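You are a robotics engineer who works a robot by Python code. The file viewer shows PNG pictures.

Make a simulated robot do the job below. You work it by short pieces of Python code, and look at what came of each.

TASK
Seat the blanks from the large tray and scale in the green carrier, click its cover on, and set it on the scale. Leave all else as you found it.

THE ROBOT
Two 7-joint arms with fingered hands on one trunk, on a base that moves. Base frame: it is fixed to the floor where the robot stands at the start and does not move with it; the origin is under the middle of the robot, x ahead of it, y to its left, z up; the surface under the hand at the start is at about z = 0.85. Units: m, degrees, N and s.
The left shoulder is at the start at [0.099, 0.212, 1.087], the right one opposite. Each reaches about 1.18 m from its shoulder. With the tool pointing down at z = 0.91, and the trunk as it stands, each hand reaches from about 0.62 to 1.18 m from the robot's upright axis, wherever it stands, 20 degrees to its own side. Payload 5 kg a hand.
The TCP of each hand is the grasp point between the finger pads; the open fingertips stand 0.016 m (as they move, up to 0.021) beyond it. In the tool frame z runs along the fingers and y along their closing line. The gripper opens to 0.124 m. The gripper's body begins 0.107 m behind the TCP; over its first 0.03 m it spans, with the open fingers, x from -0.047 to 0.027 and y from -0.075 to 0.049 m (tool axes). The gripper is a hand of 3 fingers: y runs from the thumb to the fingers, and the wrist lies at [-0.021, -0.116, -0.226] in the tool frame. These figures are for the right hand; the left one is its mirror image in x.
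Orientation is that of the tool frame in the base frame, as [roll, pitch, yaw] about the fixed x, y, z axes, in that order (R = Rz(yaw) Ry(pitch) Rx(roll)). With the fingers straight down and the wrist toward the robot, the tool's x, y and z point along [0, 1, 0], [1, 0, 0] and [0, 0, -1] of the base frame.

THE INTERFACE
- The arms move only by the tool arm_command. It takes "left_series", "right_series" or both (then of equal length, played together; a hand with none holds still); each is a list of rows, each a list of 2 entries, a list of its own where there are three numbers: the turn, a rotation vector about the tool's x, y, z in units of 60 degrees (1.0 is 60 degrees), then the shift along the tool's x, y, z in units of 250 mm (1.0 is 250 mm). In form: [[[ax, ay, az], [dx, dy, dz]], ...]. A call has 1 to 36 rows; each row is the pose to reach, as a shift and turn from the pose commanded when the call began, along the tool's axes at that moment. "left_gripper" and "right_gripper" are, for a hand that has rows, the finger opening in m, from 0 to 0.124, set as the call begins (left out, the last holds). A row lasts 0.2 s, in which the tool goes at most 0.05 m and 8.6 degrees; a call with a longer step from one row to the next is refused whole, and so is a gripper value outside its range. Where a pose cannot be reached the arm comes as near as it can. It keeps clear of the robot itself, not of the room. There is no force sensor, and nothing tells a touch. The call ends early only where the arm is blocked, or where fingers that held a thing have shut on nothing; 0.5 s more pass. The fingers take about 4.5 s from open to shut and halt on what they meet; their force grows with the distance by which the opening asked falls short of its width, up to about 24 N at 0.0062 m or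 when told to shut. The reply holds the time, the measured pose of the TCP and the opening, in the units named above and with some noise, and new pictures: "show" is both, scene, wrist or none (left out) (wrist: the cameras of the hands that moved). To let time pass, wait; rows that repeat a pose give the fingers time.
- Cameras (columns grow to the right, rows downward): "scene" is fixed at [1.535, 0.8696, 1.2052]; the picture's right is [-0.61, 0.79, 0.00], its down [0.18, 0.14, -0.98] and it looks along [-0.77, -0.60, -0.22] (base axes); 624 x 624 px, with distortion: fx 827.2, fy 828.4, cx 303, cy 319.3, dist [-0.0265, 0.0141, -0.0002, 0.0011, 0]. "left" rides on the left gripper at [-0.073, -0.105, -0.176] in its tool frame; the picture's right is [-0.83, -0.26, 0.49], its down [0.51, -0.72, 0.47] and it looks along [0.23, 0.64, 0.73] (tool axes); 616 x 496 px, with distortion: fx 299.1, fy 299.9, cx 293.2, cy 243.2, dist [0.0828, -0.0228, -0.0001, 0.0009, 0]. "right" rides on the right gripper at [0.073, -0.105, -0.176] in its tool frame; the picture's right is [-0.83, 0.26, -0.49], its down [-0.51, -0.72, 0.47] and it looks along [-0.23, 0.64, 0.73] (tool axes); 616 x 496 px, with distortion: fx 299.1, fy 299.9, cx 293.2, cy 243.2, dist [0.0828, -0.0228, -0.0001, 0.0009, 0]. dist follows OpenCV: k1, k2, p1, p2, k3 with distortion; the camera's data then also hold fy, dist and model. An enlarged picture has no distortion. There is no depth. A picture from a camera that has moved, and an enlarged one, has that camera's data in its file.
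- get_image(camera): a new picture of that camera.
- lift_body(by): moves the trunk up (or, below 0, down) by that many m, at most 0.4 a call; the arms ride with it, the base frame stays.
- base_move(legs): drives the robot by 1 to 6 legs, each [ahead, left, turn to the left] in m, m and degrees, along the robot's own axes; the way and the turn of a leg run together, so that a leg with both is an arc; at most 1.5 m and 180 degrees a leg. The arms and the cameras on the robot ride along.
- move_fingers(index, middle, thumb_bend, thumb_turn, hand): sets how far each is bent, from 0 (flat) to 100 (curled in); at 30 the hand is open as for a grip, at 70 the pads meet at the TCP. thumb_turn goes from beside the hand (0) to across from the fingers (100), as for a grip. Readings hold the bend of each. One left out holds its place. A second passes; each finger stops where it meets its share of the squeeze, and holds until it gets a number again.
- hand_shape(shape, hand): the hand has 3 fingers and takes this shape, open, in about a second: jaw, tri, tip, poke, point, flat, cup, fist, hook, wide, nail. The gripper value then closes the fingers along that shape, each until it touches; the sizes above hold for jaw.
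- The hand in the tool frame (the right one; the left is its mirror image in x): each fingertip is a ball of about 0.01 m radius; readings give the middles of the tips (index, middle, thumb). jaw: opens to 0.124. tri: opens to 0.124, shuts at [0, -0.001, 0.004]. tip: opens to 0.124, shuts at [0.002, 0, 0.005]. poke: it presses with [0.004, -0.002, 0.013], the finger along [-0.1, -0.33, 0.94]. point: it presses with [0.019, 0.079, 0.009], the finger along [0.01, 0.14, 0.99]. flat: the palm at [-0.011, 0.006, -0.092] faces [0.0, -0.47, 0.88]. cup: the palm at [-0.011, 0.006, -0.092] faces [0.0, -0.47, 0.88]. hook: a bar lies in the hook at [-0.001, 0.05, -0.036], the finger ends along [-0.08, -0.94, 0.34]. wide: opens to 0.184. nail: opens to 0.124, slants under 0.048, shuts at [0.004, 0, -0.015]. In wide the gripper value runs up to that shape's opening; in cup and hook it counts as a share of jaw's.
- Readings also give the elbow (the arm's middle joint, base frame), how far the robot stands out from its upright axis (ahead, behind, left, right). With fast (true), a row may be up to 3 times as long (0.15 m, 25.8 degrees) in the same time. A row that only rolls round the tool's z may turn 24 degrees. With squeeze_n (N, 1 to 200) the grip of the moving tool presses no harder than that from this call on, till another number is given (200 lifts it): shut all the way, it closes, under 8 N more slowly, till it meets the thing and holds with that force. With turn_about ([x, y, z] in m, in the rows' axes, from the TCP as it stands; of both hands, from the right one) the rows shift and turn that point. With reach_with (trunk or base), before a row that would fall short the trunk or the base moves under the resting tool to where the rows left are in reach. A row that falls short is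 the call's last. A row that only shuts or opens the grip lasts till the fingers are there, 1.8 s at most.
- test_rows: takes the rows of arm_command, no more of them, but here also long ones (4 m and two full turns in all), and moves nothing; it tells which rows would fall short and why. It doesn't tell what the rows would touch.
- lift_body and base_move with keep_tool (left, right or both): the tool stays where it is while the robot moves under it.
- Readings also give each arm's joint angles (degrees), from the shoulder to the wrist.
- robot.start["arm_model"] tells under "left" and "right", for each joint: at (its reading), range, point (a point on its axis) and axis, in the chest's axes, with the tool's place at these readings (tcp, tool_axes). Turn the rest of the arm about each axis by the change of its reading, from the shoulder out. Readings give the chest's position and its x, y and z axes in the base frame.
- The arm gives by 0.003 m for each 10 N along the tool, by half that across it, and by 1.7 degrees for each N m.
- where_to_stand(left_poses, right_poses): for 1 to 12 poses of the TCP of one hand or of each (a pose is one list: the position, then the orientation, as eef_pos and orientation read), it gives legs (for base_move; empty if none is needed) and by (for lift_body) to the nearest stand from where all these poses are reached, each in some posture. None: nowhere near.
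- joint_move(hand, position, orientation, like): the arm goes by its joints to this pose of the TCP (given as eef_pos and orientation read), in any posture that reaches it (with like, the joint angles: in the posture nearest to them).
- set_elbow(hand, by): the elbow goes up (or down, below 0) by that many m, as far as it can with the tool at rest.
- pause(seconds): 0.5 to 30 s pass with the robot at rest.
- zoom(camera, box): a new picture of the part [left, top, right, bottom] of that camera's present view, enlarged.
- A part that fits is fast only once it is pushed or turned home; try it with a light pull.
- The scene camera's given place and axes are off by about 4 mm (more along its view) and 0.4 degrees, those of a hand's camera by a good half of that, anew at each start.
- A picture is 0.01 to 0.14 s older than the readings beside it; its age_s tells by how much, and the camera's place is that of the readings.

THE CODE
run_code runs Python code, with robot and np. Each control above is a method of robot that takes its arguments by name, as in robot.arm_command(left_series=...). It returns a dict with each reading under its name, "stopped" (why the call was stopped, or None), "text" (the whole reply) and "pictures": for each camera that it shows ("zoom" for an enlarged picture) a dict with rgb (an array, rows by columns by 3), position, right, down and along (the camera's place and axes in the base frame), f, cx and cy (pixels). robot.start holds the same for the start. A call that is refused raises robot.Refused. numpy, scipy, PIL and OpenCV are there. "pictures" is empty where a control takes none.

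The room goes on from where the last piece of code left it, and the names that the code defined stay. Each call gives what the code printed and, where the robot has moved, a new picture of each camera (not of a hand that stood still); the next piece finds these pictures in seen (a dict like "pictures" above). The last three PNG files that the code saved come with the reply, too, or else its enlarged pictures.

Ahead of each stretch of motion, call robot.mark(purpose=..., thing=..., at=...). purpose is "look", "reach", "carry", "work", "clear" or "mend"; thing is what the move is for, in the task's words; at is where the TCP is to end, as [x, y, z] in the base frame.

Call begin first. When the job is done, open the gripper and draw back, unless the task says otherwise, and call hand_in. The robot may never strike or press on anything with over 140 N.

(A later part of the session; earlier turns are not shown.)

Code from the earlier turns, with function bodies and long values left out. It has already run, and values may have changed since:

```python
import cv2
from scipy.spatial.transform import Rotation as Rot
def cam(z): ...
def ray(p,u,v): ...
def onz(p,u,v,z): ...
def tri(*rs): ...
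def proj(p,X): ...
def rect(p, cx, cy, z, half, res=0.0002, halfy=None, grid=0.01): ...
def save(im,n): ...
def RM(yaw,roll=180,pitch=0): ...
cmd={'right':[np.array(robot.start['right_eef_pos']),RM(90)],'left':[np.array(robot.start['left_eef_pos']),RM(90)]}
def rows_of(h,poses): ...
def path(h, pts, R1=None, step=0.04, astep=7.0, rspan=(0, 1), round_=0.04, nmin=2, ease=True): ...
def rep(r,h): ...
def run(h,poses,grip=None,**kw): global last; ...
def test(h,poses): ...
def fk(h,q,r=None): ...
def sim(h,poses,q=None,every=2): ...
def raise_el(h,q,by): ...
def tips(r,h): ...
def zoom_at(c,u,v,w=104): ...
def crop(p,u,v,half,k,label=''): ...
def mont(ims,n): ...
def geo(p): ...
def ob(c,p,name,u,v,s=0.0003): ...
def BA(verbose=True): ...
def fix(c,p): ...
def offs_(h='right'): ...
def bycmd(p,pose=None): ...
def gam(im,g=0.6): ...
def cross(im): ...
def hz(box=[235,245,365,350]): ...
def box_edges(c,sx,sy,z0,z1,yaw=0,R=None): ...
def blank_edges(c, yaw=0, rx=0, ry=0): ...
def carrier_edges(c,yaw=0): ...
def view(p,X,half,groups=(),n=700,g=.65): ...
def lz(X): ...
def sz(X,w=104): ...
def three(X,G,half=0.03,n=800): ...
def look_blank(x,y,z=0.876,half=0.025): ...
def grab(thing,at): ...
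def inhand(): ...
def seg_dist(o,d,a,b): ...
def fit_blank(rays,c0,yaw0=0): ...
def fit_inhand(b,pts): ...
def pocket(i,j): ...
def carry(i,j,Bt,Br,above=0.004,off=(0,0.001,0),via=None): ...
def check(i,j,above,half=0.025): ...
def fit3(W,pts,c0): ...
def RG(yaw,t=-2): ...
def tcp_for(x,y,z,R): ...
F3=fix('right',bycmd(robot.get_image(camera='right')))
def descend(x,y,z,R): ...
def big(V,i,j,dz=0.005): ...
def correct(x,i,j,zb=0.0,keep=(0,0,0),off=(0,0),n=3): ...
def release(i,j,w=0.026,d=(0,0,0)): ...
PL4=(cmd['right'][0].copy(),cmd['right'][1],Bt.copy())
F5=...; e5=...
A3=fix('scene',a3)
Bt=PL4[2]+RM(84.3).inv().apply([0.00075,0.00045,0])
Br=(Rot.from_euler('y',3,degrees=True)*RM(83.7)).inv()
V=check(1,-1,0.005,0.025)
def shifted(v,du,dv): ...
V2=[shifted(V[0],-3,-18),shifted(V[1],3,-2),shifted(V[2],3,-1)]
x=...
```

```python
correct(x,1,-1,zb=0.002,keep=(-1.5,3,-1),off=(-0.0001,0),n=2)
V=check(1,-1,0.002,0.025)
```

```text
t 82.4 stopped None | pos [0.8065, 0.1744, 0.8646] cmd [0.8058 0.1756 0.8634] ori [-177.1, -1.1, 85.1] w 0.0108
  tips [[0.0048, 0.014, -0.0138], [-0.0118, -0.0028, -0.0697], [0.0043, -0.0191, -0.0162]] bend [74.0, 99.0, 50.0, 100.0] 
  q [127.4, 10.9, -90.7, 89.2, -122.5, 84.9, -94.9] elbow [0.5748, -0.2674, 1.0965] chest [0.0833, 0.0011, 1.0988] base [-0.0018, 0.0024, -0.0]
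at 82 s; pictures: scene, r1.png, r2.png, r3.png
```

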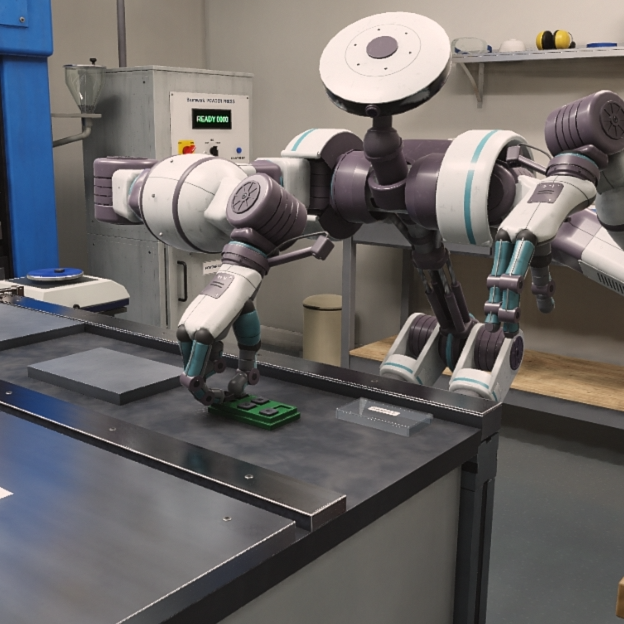

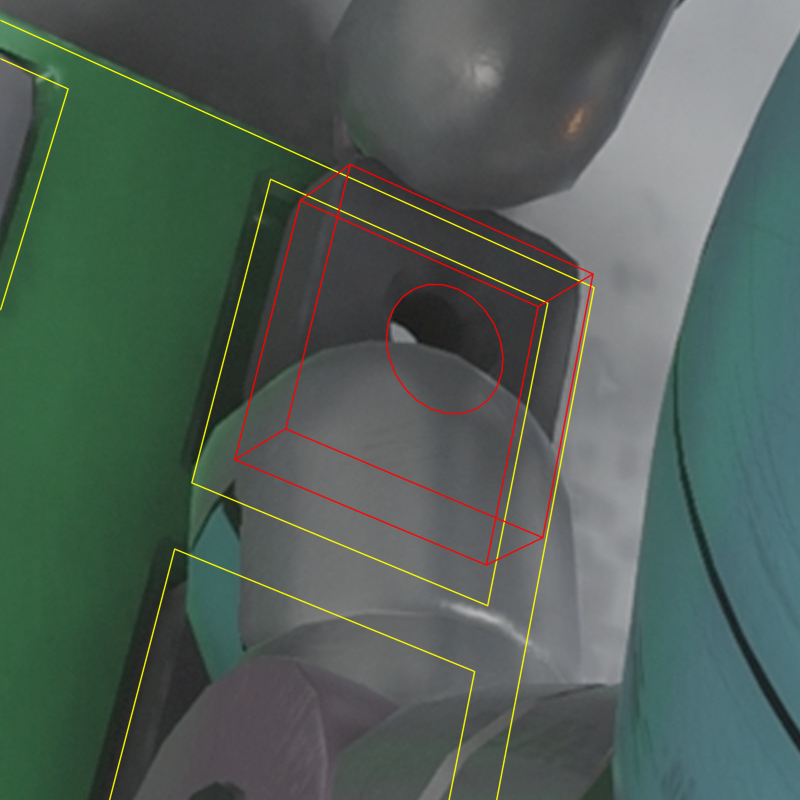

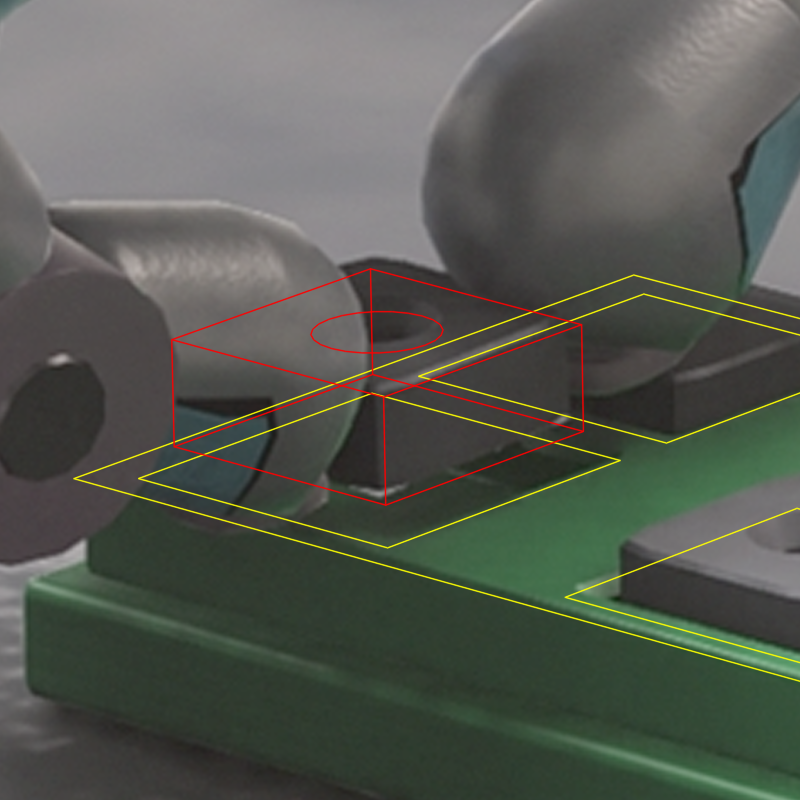

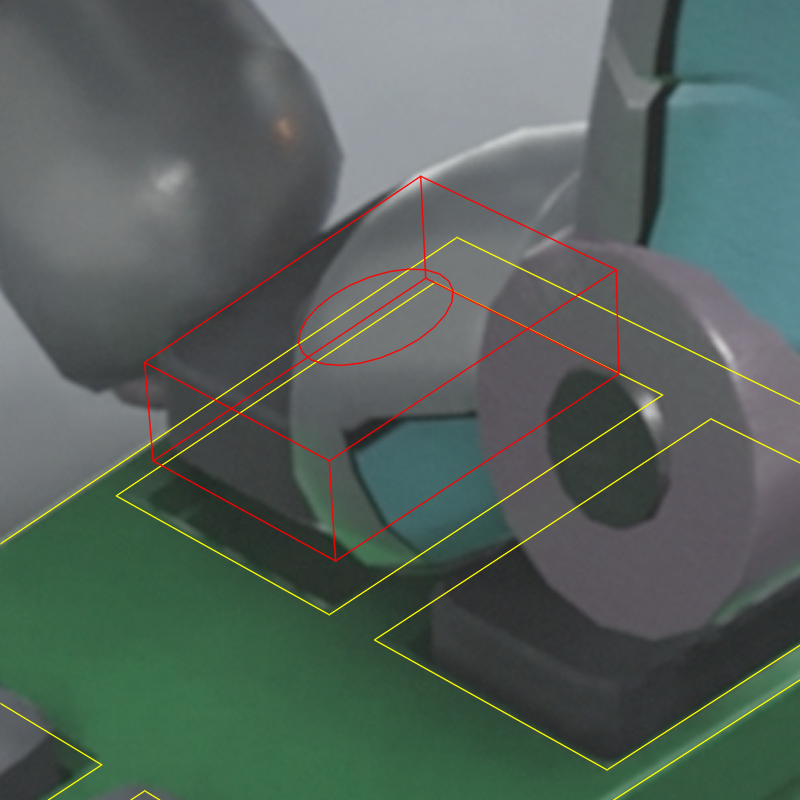

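```python
V=release(1,-1,0.022,(0,0.0002,-0.0007))
```

```text
t 83.8 stopped None | pos [0.8057, 0.1753, 0.8629] cmd [0.8058 0.1758 0.8627] ori [-177.1, -1.1, 85.1] w 0.0225
  tips [[0.0054, 0.0211, -0.0148], [-0.0122, -0.004, -0.0571], [0.0031, -0.0221, -0.0161]] bend [72.0, 94.0, 50.0, 100.0] 
  q [127.3, 10.9, -90.8, 89.2, -122.6, 84.8, -94.9] elbow [0.5768, -0.2696, 1.0973] chest [0.0833, 0.001, 1.0988] base [-0.0018, 0.0024, -0.0]
at 84 s; pictures: scene, right, r1.png, r2.png, r3.png
```

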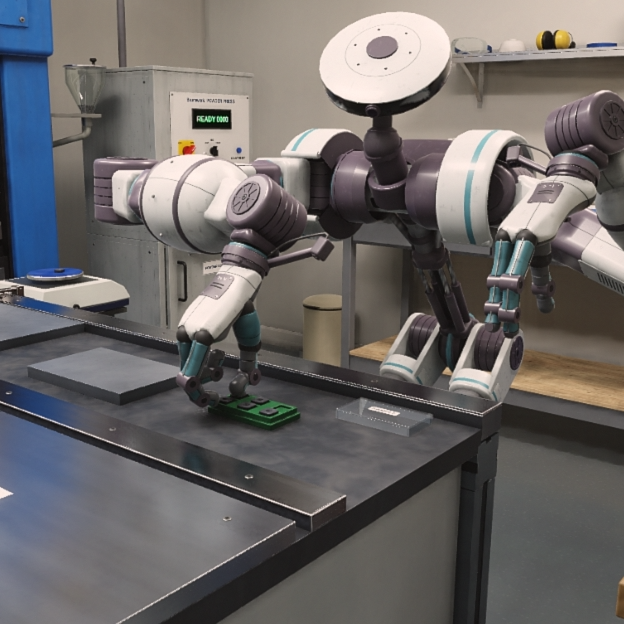

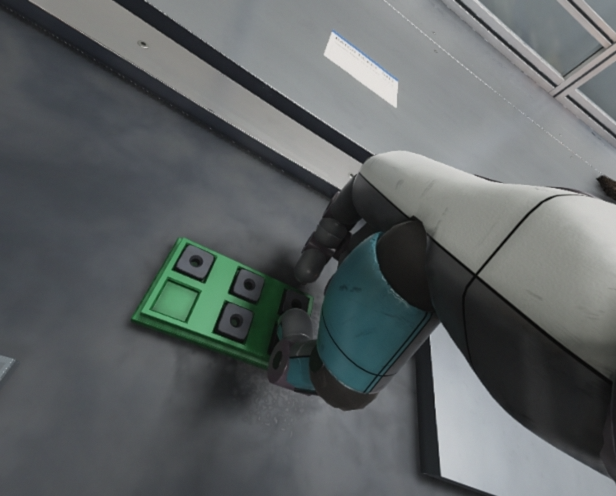

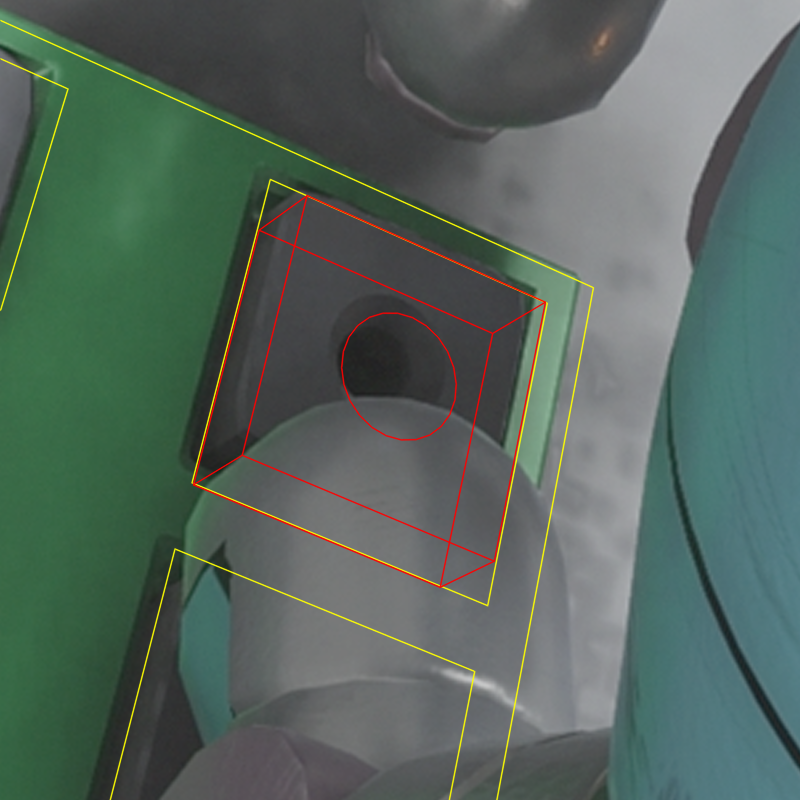

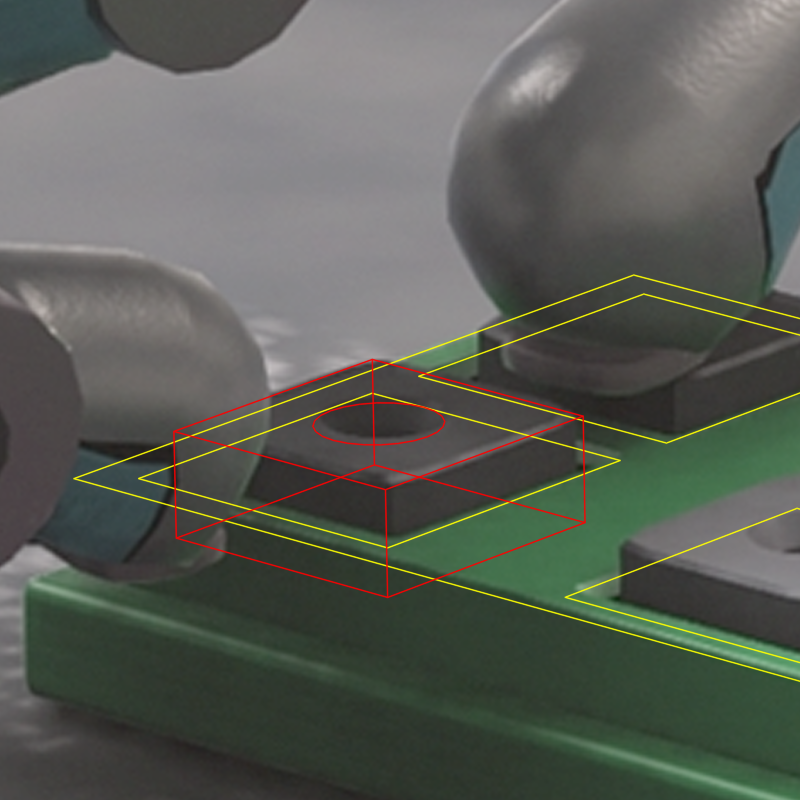

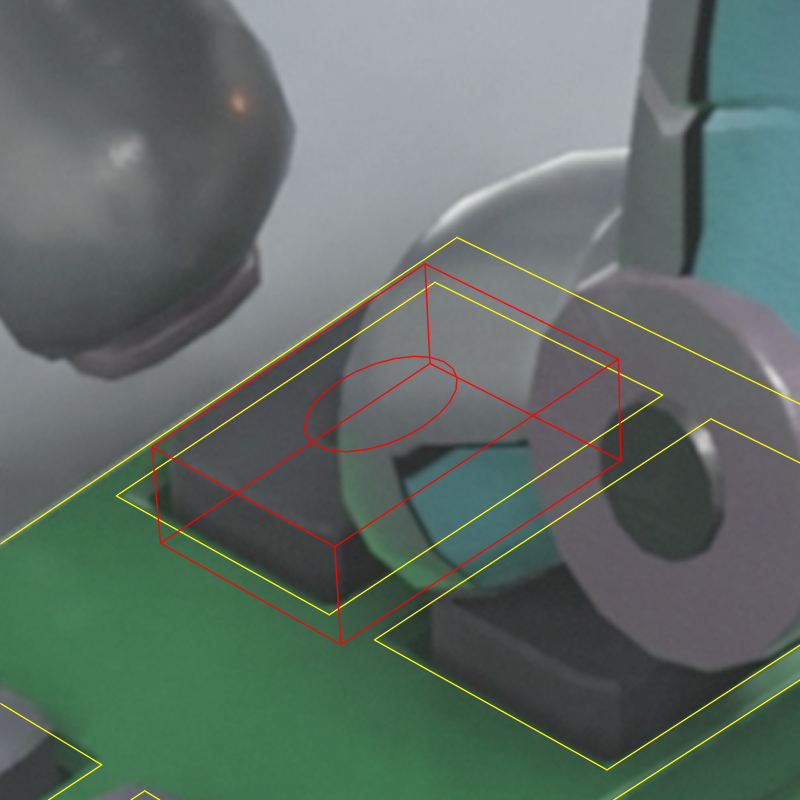

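```python
print('side',onz(e5,290/1.5,303/1.5,0.812),onz(e5,800/1.5,692/1.5,0.812),onz(A3,596,313,0.812),onz(A3,372,360,0.812))
for z in (0.85,0.855,0.86):
    print(z,'top corners',onz(A3,208,288,z),onz(A3,512,234,z),'mat',onz(A3,207,273,z),onz(A3,460,231,z),onz(A3,20,234,z))
for z in (0.87,0.875,0.88):
    print(z,'pan',onz(A3,255,196,z),np.linalg.norm(onz(A3,126,204,z)-onz(A3,385,192,z)),'blank',onz(A3,275,183,z+.007))
zs=fix('scene',zoom_at('scene',55,272))
q=view(zs,onz(A3,275,187,0.88),0.02,(),800,.6);save(q['im'],'r1.png')
save(rect(F5,0.55,-0.9,0.853,0.4,0.001,0.45,grid=0.1),'r2.png')
e6=view(F3,onz(F3,490,440,0.87),0.1,(),800,.7);save(e6['im'],'r3.png')
```

```text
side [ 0.4808 -0.6422  0.812 ] [ 0.3115 -0.6373  0.812 ] [ 0.2746 -0.6287  0.812 ] [ 0.4164 -0.6262  0.812 ]
0.85 top corners [ 0.4715 -0.6755  0.85  ] [ 0.289  -0.6744  0.85  ] mat [ 0.4495 -0.7077  0.85  ] [ 0.3003 -0.7021  0.85  ] [ 0.4468 -0.8715  0.85  ]
0.855 top corners [ 0.4863 -0.6539  0.855 ] [ 0.3064 -0.6529  0.855 ] mat [ 0.4645 -0.6857  0.855 ] [ 0.3175 -0.6802  0.855 ] [ 0.4619 -0.8472  0.855 ]
0.86 top corners [ 0.5011 -0.6324  0.86  ] [ 0.3237 -0.6313  0.86  ] mat [ 0.4796 -0.6636  0.86  ] [ 0.3346 -0.6582  0.86  ] [ 0.477  -0.8229  0.86  ]
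0.87 pan [ 0.3712 -0.7756  0.87  ] 0.1272861286697159 blank [ 0.3654 -0.7661  0.877 ]
0.875 pan [ 0.3884 -0.7513  0.875 ] 0.12539950761160817 blank [ 0.383  -0.7414  0.882 ]
0.88 pan [ 0.4055 -0.727   0.88  ] 0.12351288655350105 blank [ 0.4006 -0.7167  0.887 ]
at 84 s; pictures: r1.png, r2.png, r3.png
```

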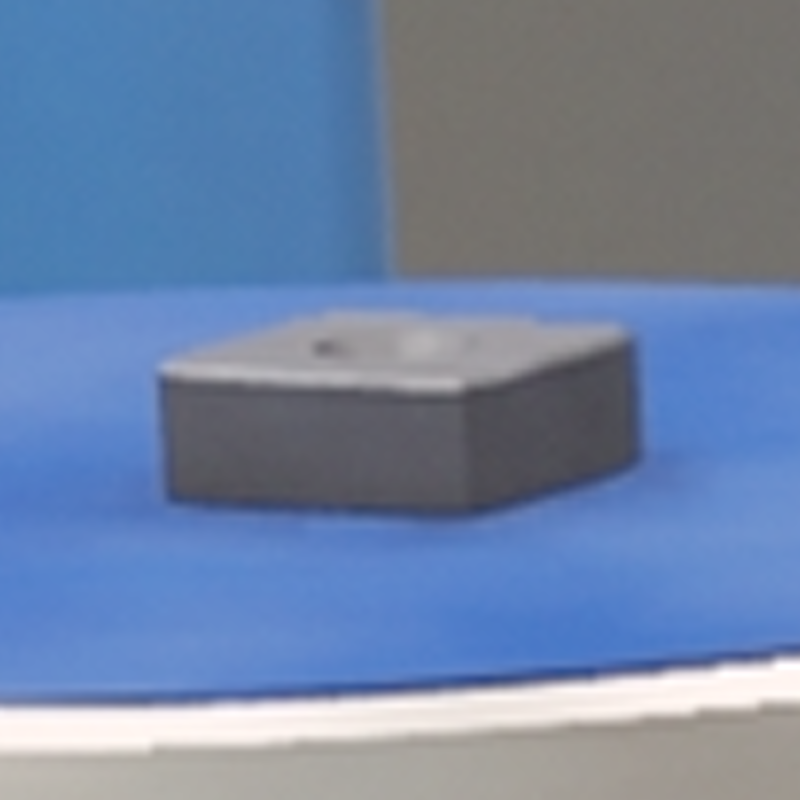

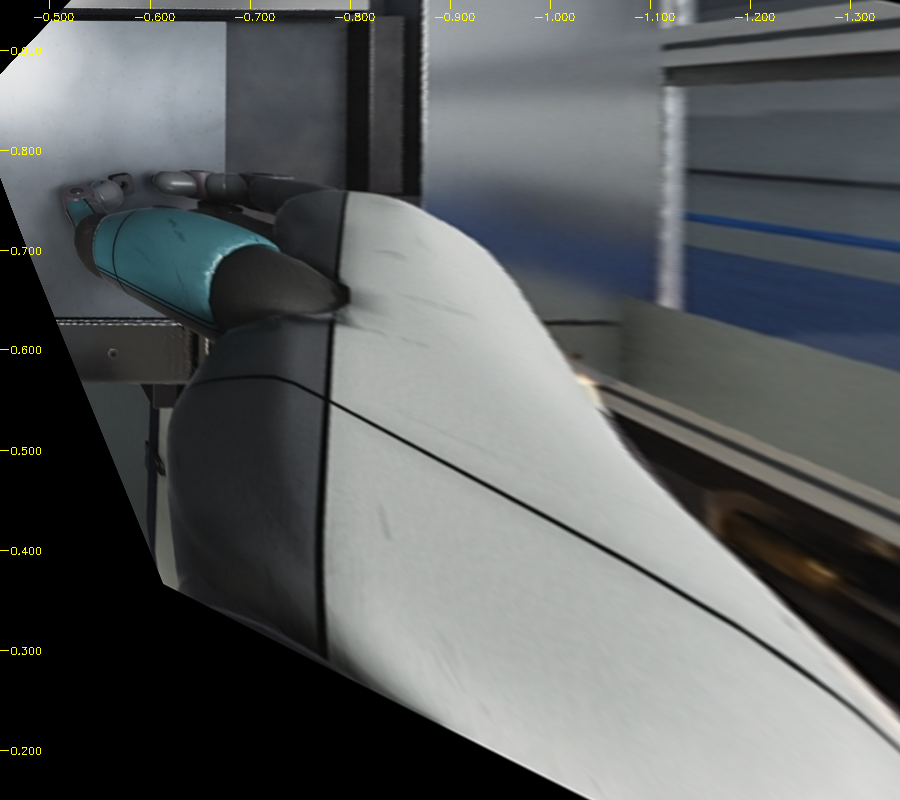

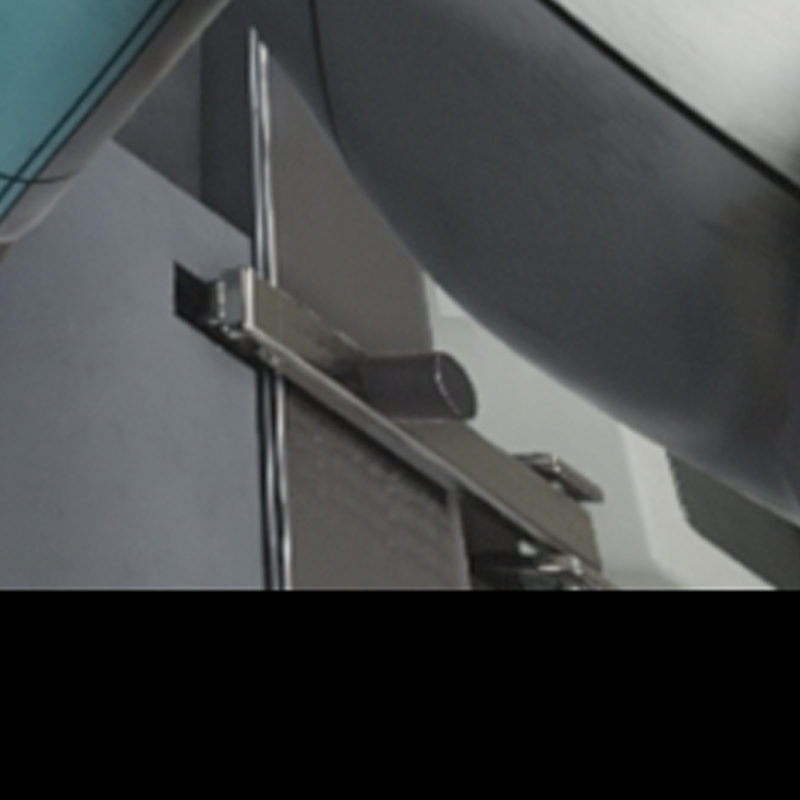

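```python
Rg=RG(21.2,0);tgt=tcp_for(0.38,-0.746,0.902,Rg);p=cmd['right'][0]
ps=path('right',[p+[0,0,0.05],tgt+[0.012,0.025,0.035],tgt],Rg,step=0.04,rspan=(0.05,0.95),round_=0.06)
sim('right',ps,every=5)
t_=test('right',ps+[(tgt-[0,0,0.04],Rg)])
if 'every row' in t_['text']:
    robot.mark(purpose='reach',thing='blank on the scale',at=[float(tgt[0]),float(tgt[1]),0.866])
    r=run('right',ps,grip=0.030)
    h6=hz([215,260,345,365]);save(cv2.resize(gam(h6['rgb'],.7),None,fx=2,fy=2),'r1.png')
    F6=fix('right',bycmd(robot.get_image(camera='right')))
    s6=fix('scene',zoom_at('scene',55,262));save(cv2.resize(gam(s6['rgb'],.7),None,fx=1.5,fy=1.5),'r2.png')
```

```text
[0.8058 0.1758 0.8705] elbow [ 0.5758 -0.266   1.1008] q [ 128.   11.  -90.   89. -122.   85.  -95.]
[0.744  0.042  0.9164] elbow [ 0.5429 -0.3895  1.126 ] q [ 131.   26.  -88.  109. -119.   95.  -86.]
[ 0.6627 -0.1339  0.9211] elbow [ 0.4504 -0.5356  1.1244] q [ 132.   47.  -88.  127. -117.  102.  -77.]
[ 0.5814 -0.3098  0.9259] elbow [ 0.2866 -0.6517  1.1124] q [ 133.   71.  -87.  139. -116.  104.  -78.]
[ 0.5001 -0.4856  0.9306] elbow [ 0.0791 -0.69    1.0866] q [ 134.   97.  -86.  141. -118.  101.  -90.]
[ 0.4187 -0.6615  0.9354] elbow [-0.0709 -0.6585  1.064 ] q [ 135.  115.  -85.  132. -121.   95. -103.]
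[ 0.3788 -0.747   0.902 ] elbow [-0.1202 -0.6361  1.0563] q [ 134.  122.  -89.  125. -124.   87. -110.]
every row is in reach
right fingertips at the last pose, as now bent (base frame): [[0.392, -0.766, 0.876], [0.367, -0.749, 0.92], [0.374, -0.726, 0.878]]
t 90.3 stopped None | pos [0.3793, -0.7475, 0.903] cmd [ 0.3788 -0.747   0.902 ] ori [-179.8, -0.1, 21.2] w 0.0279
  tips [[0.0042, 0.0247, -0.0137], [-0.0131, -0.0043, -0.0577], [0.0035, -0.0249, -0.0167]] bend [71.0, 93.0, 50.0, 100.0] 
  q [135.1, 121.6, -89.8, 125.0, -124.3, 87.0, -109.8] elbow [-0.1163, -0.6365, 1.0548] chest [0.0823, 0.0004, 1.1043] base [-0.0018, 0.0024, -0.0]
at 90 s; pictures: scene, right, r1.png, r2.png
```

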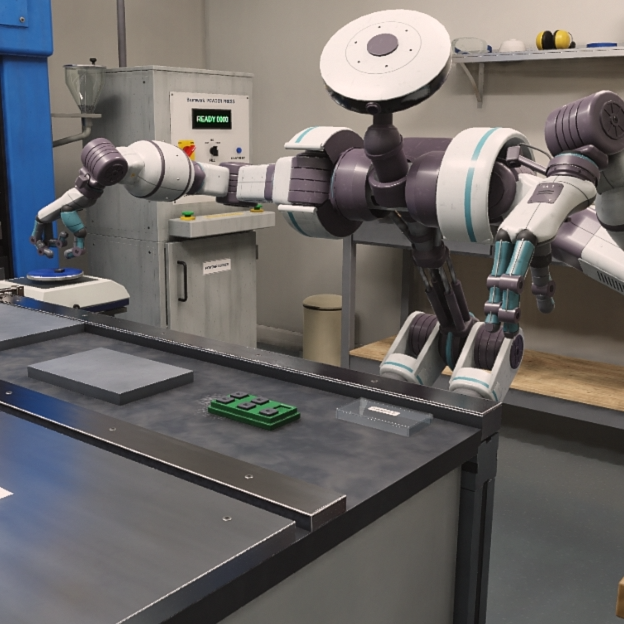

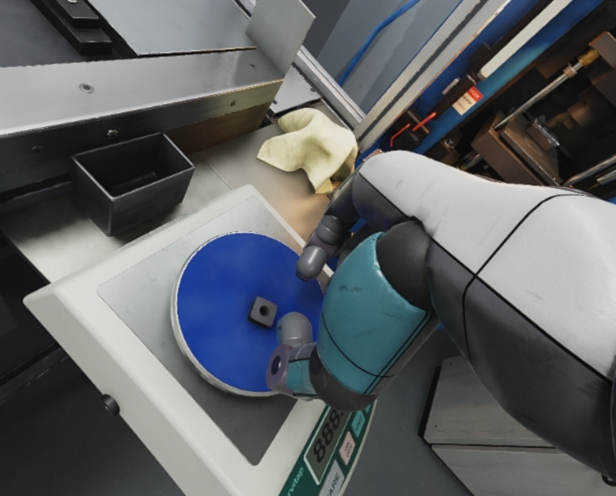

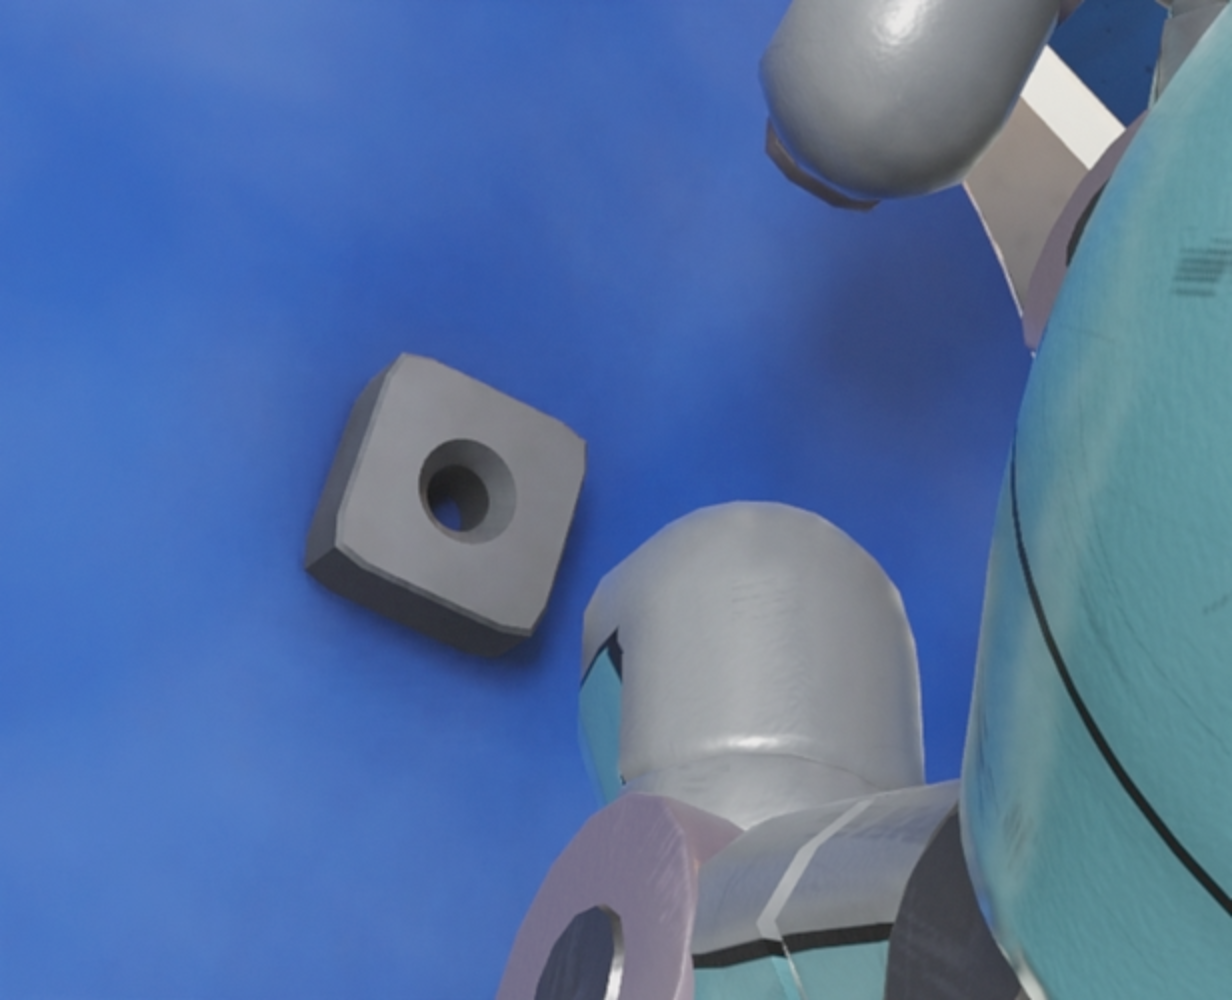

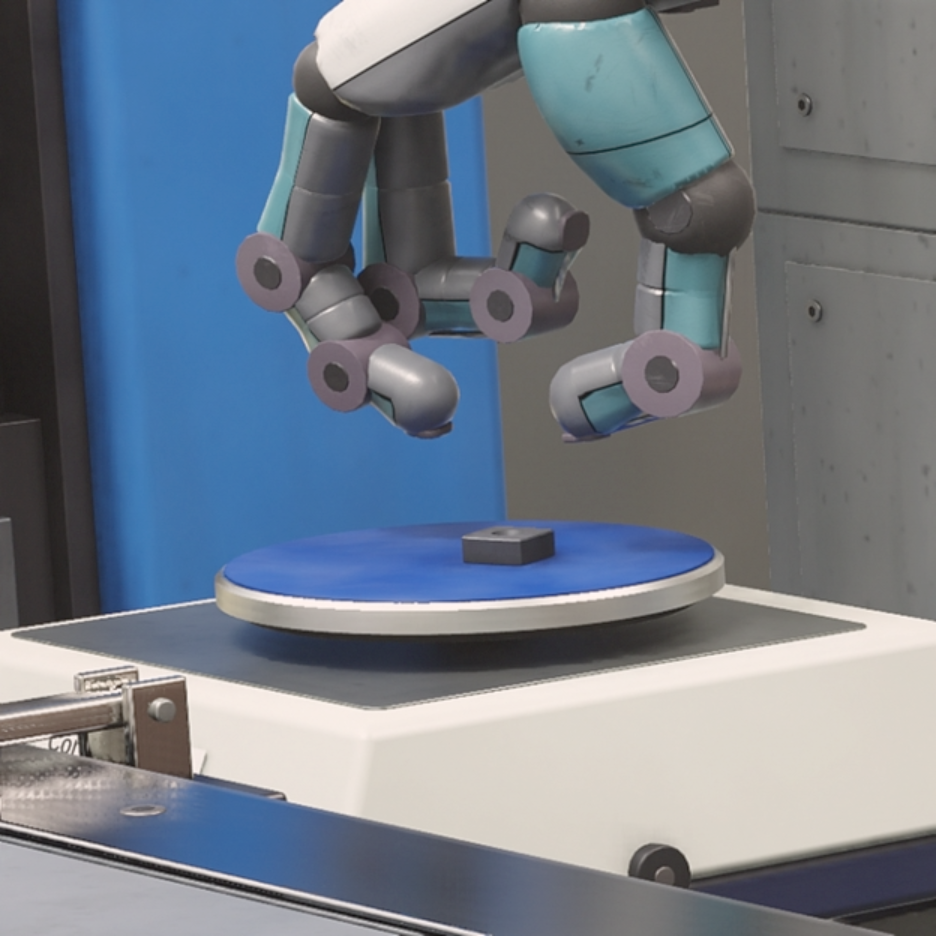

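```python
X,e=tri(ray(h6,467/2,491/2),ray(s6,508/1.5,532/1.5));print(X,e)
# nails: known roughly in the tool frame
for nm,tl,uv in (('index',(0.005,0.020,-0.005),(432,438)),('thumb',(0.003,-0.021,-0.006),(586,442))):
    Pn=cmd['right'][0]+cmd['right'][1].apply(tl);o,d=ray(s6,uv[0]/1.5,uv[1]/1.5);print(nm,Pn,o+d*((Pn-o)[:2]@d[:2])/(d[:2]@d[:2]))
save(cross(gam(rect(h6,X[0],X[1],X[2],0.025,0.0000625,grid=0.005))),'r1.png')
save(cross(gam(rect(F6,0.385,-0.757,X[2]-0.007,0.16,0.0004,grid=0.02),.8)),'r2.png')
d6=hz([270,385,400,490]);save(cv2.resize(gam(d6['rgb'],.7),None,fx=1.2,fy=1.2),'r3.png')
XB=X
```

```text
[ 0.389  -0.7348  0.8845] [0.0011300726638144008, 0.001130072663814167]
index [ 0.3907 -0.7638  0.907 ] [ 0.3891 -0.7627  0.906 ]
thumb [ 0.374  -0.7263  0.908 ] [ 0.3701 -0.7235  0.9065]
at 90 s; pictures: r1.png, r2.png, r3.png
```

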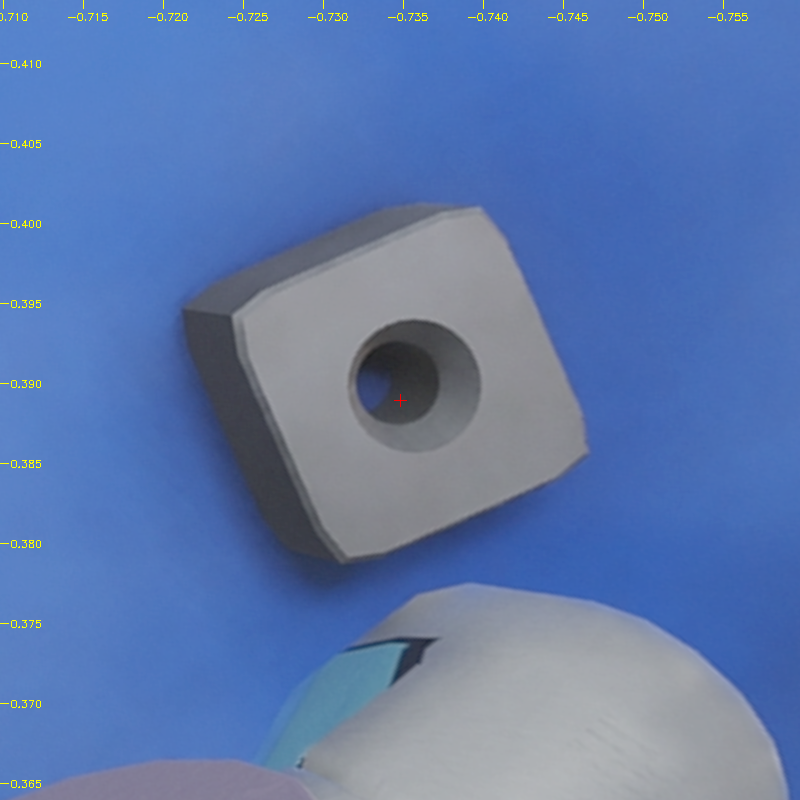

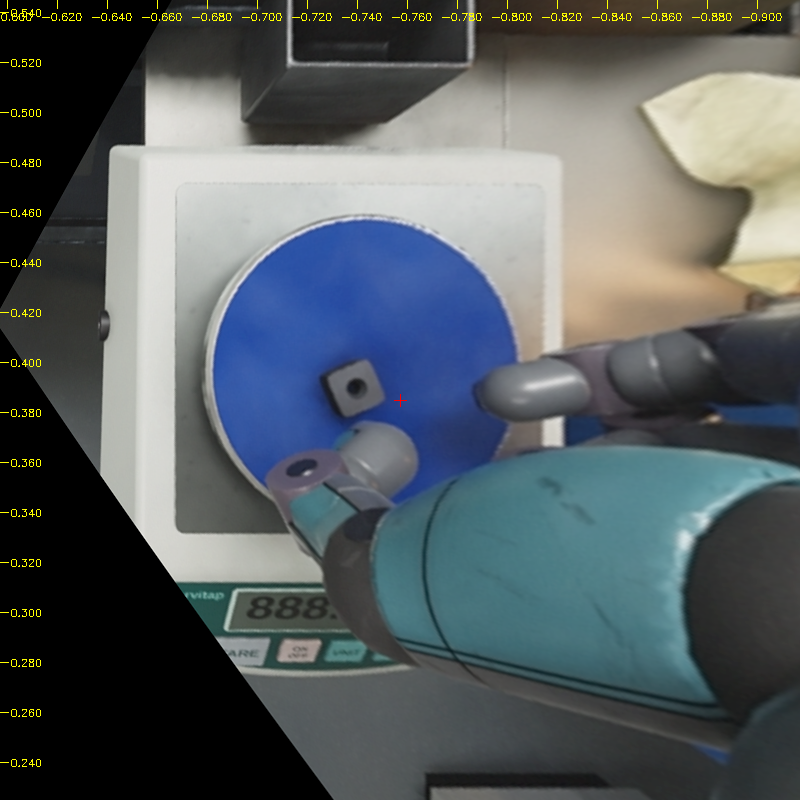

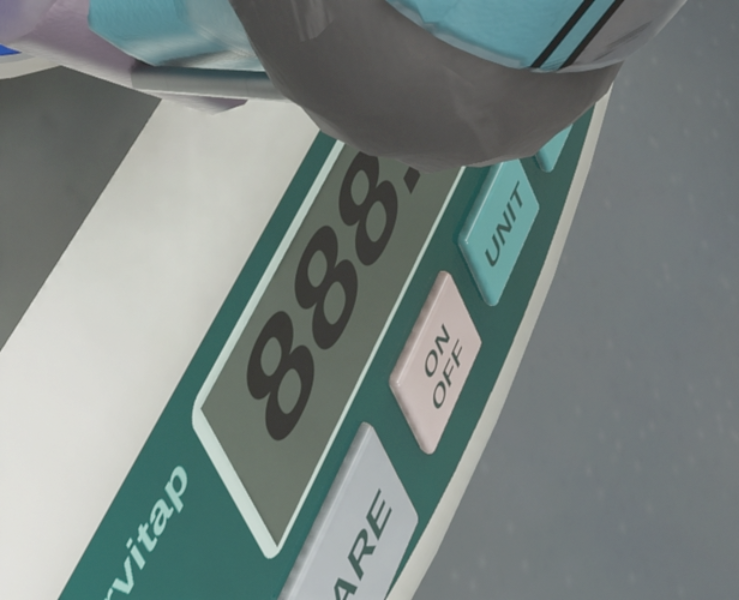

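```python
Rg=RG(20,0);tgt=tcp_for(0.3900,-0.7352,0.8712,Rg);p=cmd['right'][0]
ps=path('right',[tgt+[0,0,0.016],tgt+[0,0,0.003]],Rg,step=0.012,rspan=(0,0.6),round_=0.008)+[(tgt,Rg)]
r=run('right',ps)
b=look_blank(0.39,-0.7352,0.8855)
s7=fix('scene',zoom_at('scene',55,262));save(view(s7,XB,0.04,(),800,.7)['im'],'r2.png')
```

```text
t 92.0 stopped None | pos [0.3883, -0.7371, 0.871] cmd [ 0.3888 -0.7362  0.8712] ori [-180.0, 0.1, 20.2] w 0.0289
  tips [[0.0042, 0.0247, -0.0137], [-0.0131, -0.0043, -0.0577], [0.0035, -0.0249, -0.0167]] bend [71.0, 93.0, 50.0, 100.0] 
  q [135.4, 120.6, -95.3, 125.9, -127.9, 85.5, -105.1] elbow [-0.1123, -0.642, 1.0565] chest [0.0808, 0.0008, 1.11] base [-0.0018, 0.0024, -0.0]
at 92 s; pictures: scene, right, r1.png, r2.png
```

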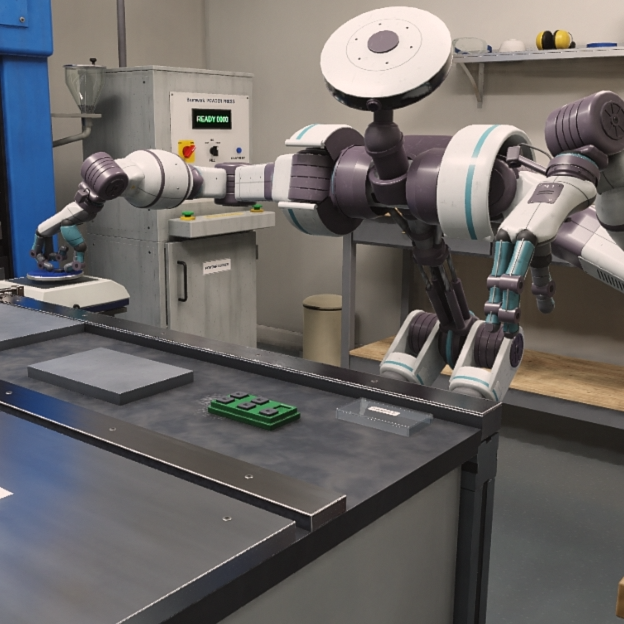

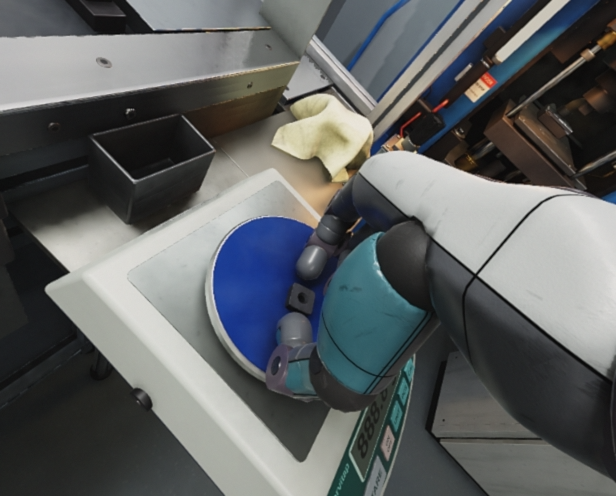

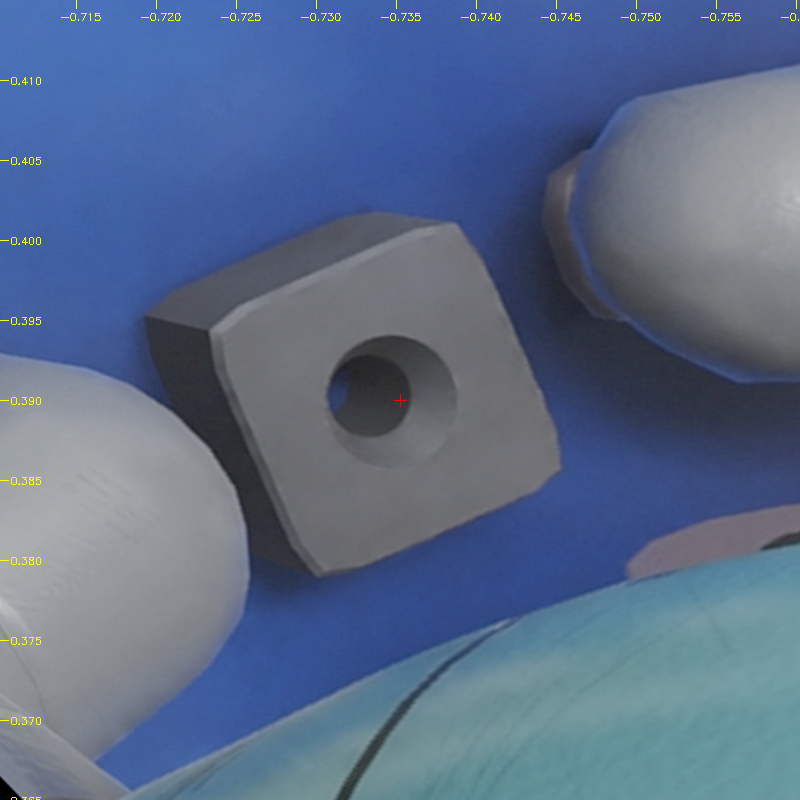

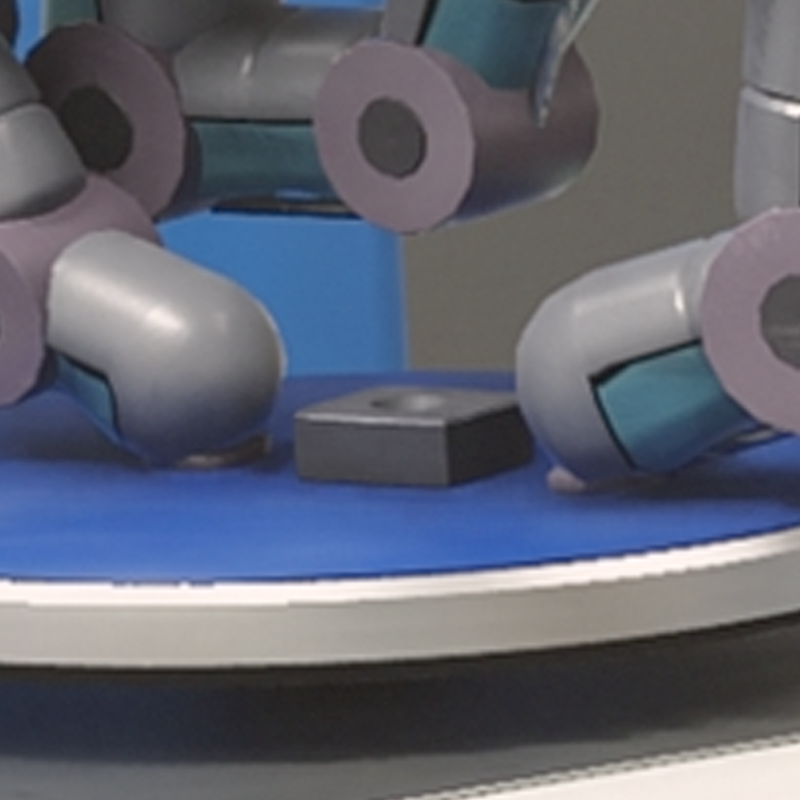

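```python
grab('blank from the scale to the green carrier',[0.78,0.249,0.863])
b=inhand()
s8=fix('scene',zoom_at('scene',55,262));save(view(s8,XB+[0,0,0.012],0.04,(),800,.7)['im'],'r2.png')
```

```text
t 93.7 stopped None | pos [0.388, -0.7372, 0.8707] cmd [ 0.3888 -0.7362  0.8712] ori [-180.0, 0.1, 20.2] w 0.0125
  tips [[0.0062, 0.0138, -0.0153], [-0.0126, -0.0056, -0.0634], [0.003, -0.0195, -0.0167]] bend [74.0, 96.0, 50.0, 100.0] 
  q [135.4, 120.6, -95.3, 125.9, -127.9, 85.5, -105.1] elbow [-0.1123, -0.642, 1.0565] chest [0.0808, 0.0007, 1.11] base [-0.0018, 0.0024, -0.0]
t 94.7 stopped None | pos [0.3894, -0.735, 0.8915] cmd [ 0.3888 -0.7362  0.8912] ori [-180.0, 0.0, 20.2] w 0.0126
  tips [[0.0062, 0.0138, -0.0153], [-0.0119, -0.0039, -0.0683], [0.003, -0.0195, -0.0167]] bend [74.0, 99.0, 50.0, 100.0] 
  q [134.9, 120.3, -92.4, 125.9, -126.1, 87.2, -106.0] elbow [-0.1115, -0.6401, 1.0613] chest [0.0808, 0.0006, 1.11] base [-0.0018, 0.0024, -0.0]
centre of picture [-0.003   0.0016  0.0135]
at 95 s; pictures: scene, right, r1.png, r2.png
```

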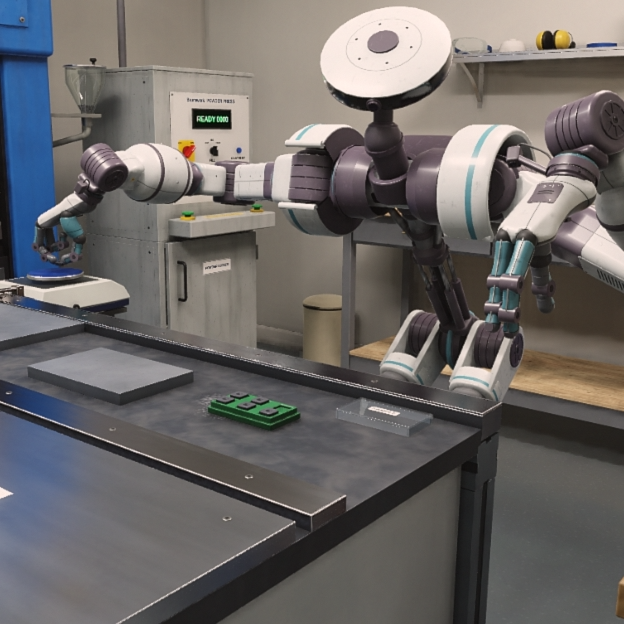

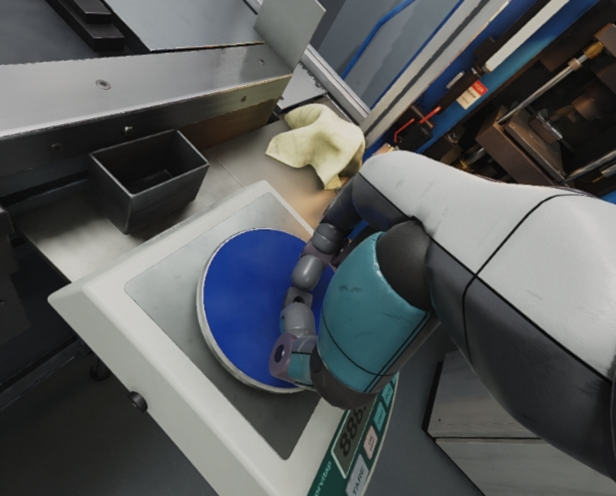

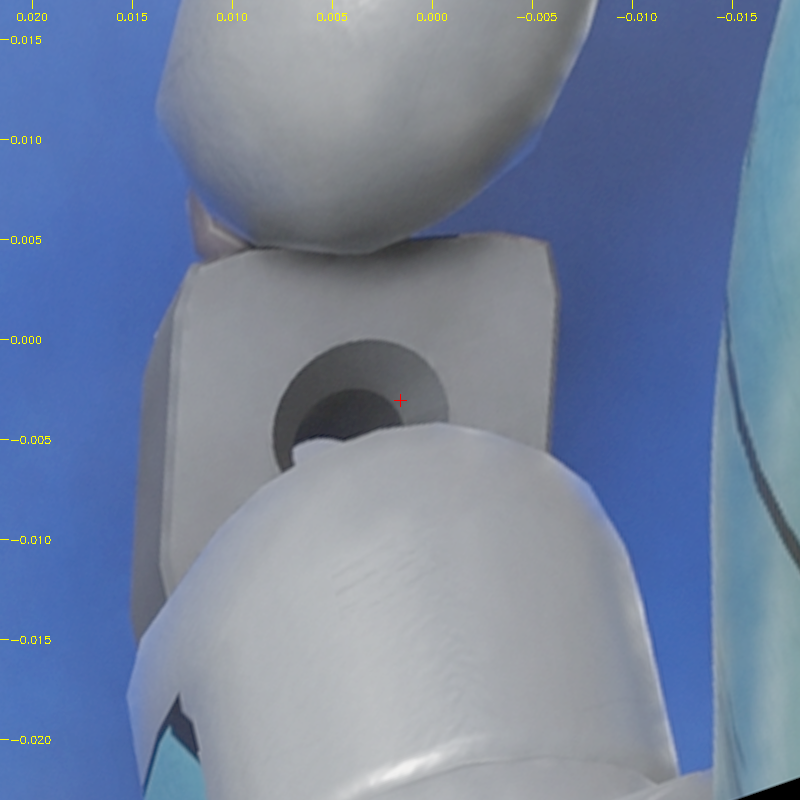

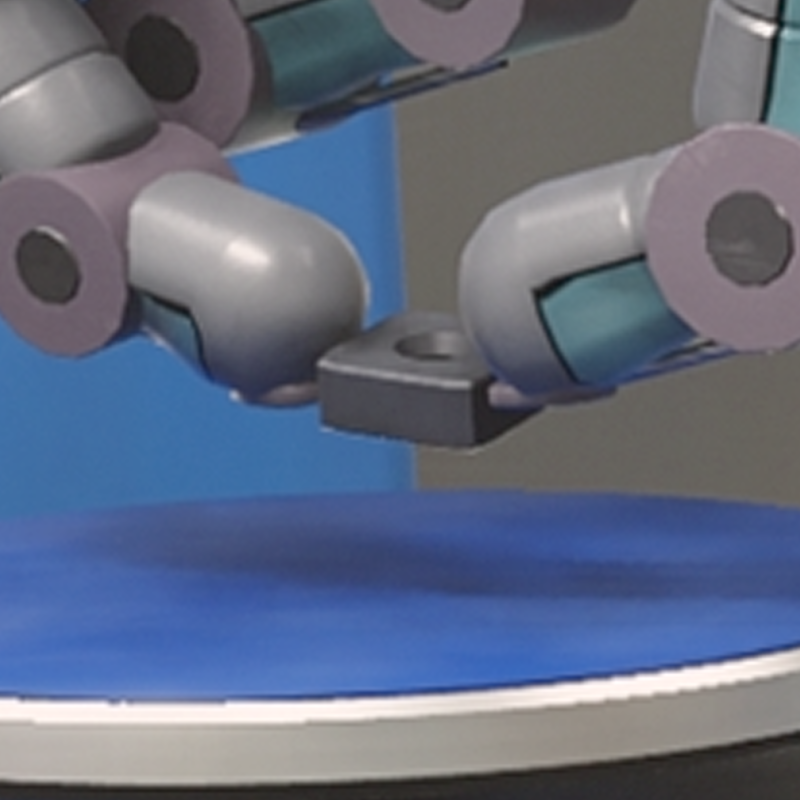

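```python
Bt,Br=fit_inhand(b,{'LB':[(143,385),(132,610)],'LT':[(172,325),(161,560)],'RT':[(560,290),(552,445)],'FT':[(250,251),(490,232)],'C':[(273,432),(368,339),(449,410),(303,366),(425,359)]})
print(Bt,Br.inv().as_euler('xyz',degrees=True))
q=view(s8,XB+[0,0,0.012],0.04,(),800,.7)
p,R=cmd['right'];Rb=R*Br;c=p+R.apply(Bt);e=Rb.as_euler('xyz',degrees=True)
E=blank_edges(c,e[2],e[0],e[1])
save(view(s8,c,0.025,[(E,(255,0,0))],800,.7)['im'],'r1.png')
```

```text
fit [ -4.4806   3.8006  13.9144 -10.1892  -3.2179  -1.3923] res [ 0.5  0.8  0.2  0.2 -0.5 -0.7  0.3 -0.4 -0.2 -0.1  0.3  0.   0.1  0.8
 -1.  -0.8]
[ 0.0033 -0.0048 -0.0139] [-176.0195   -9.9187   85.6337]
at 95 s; pictures: r1.png
```

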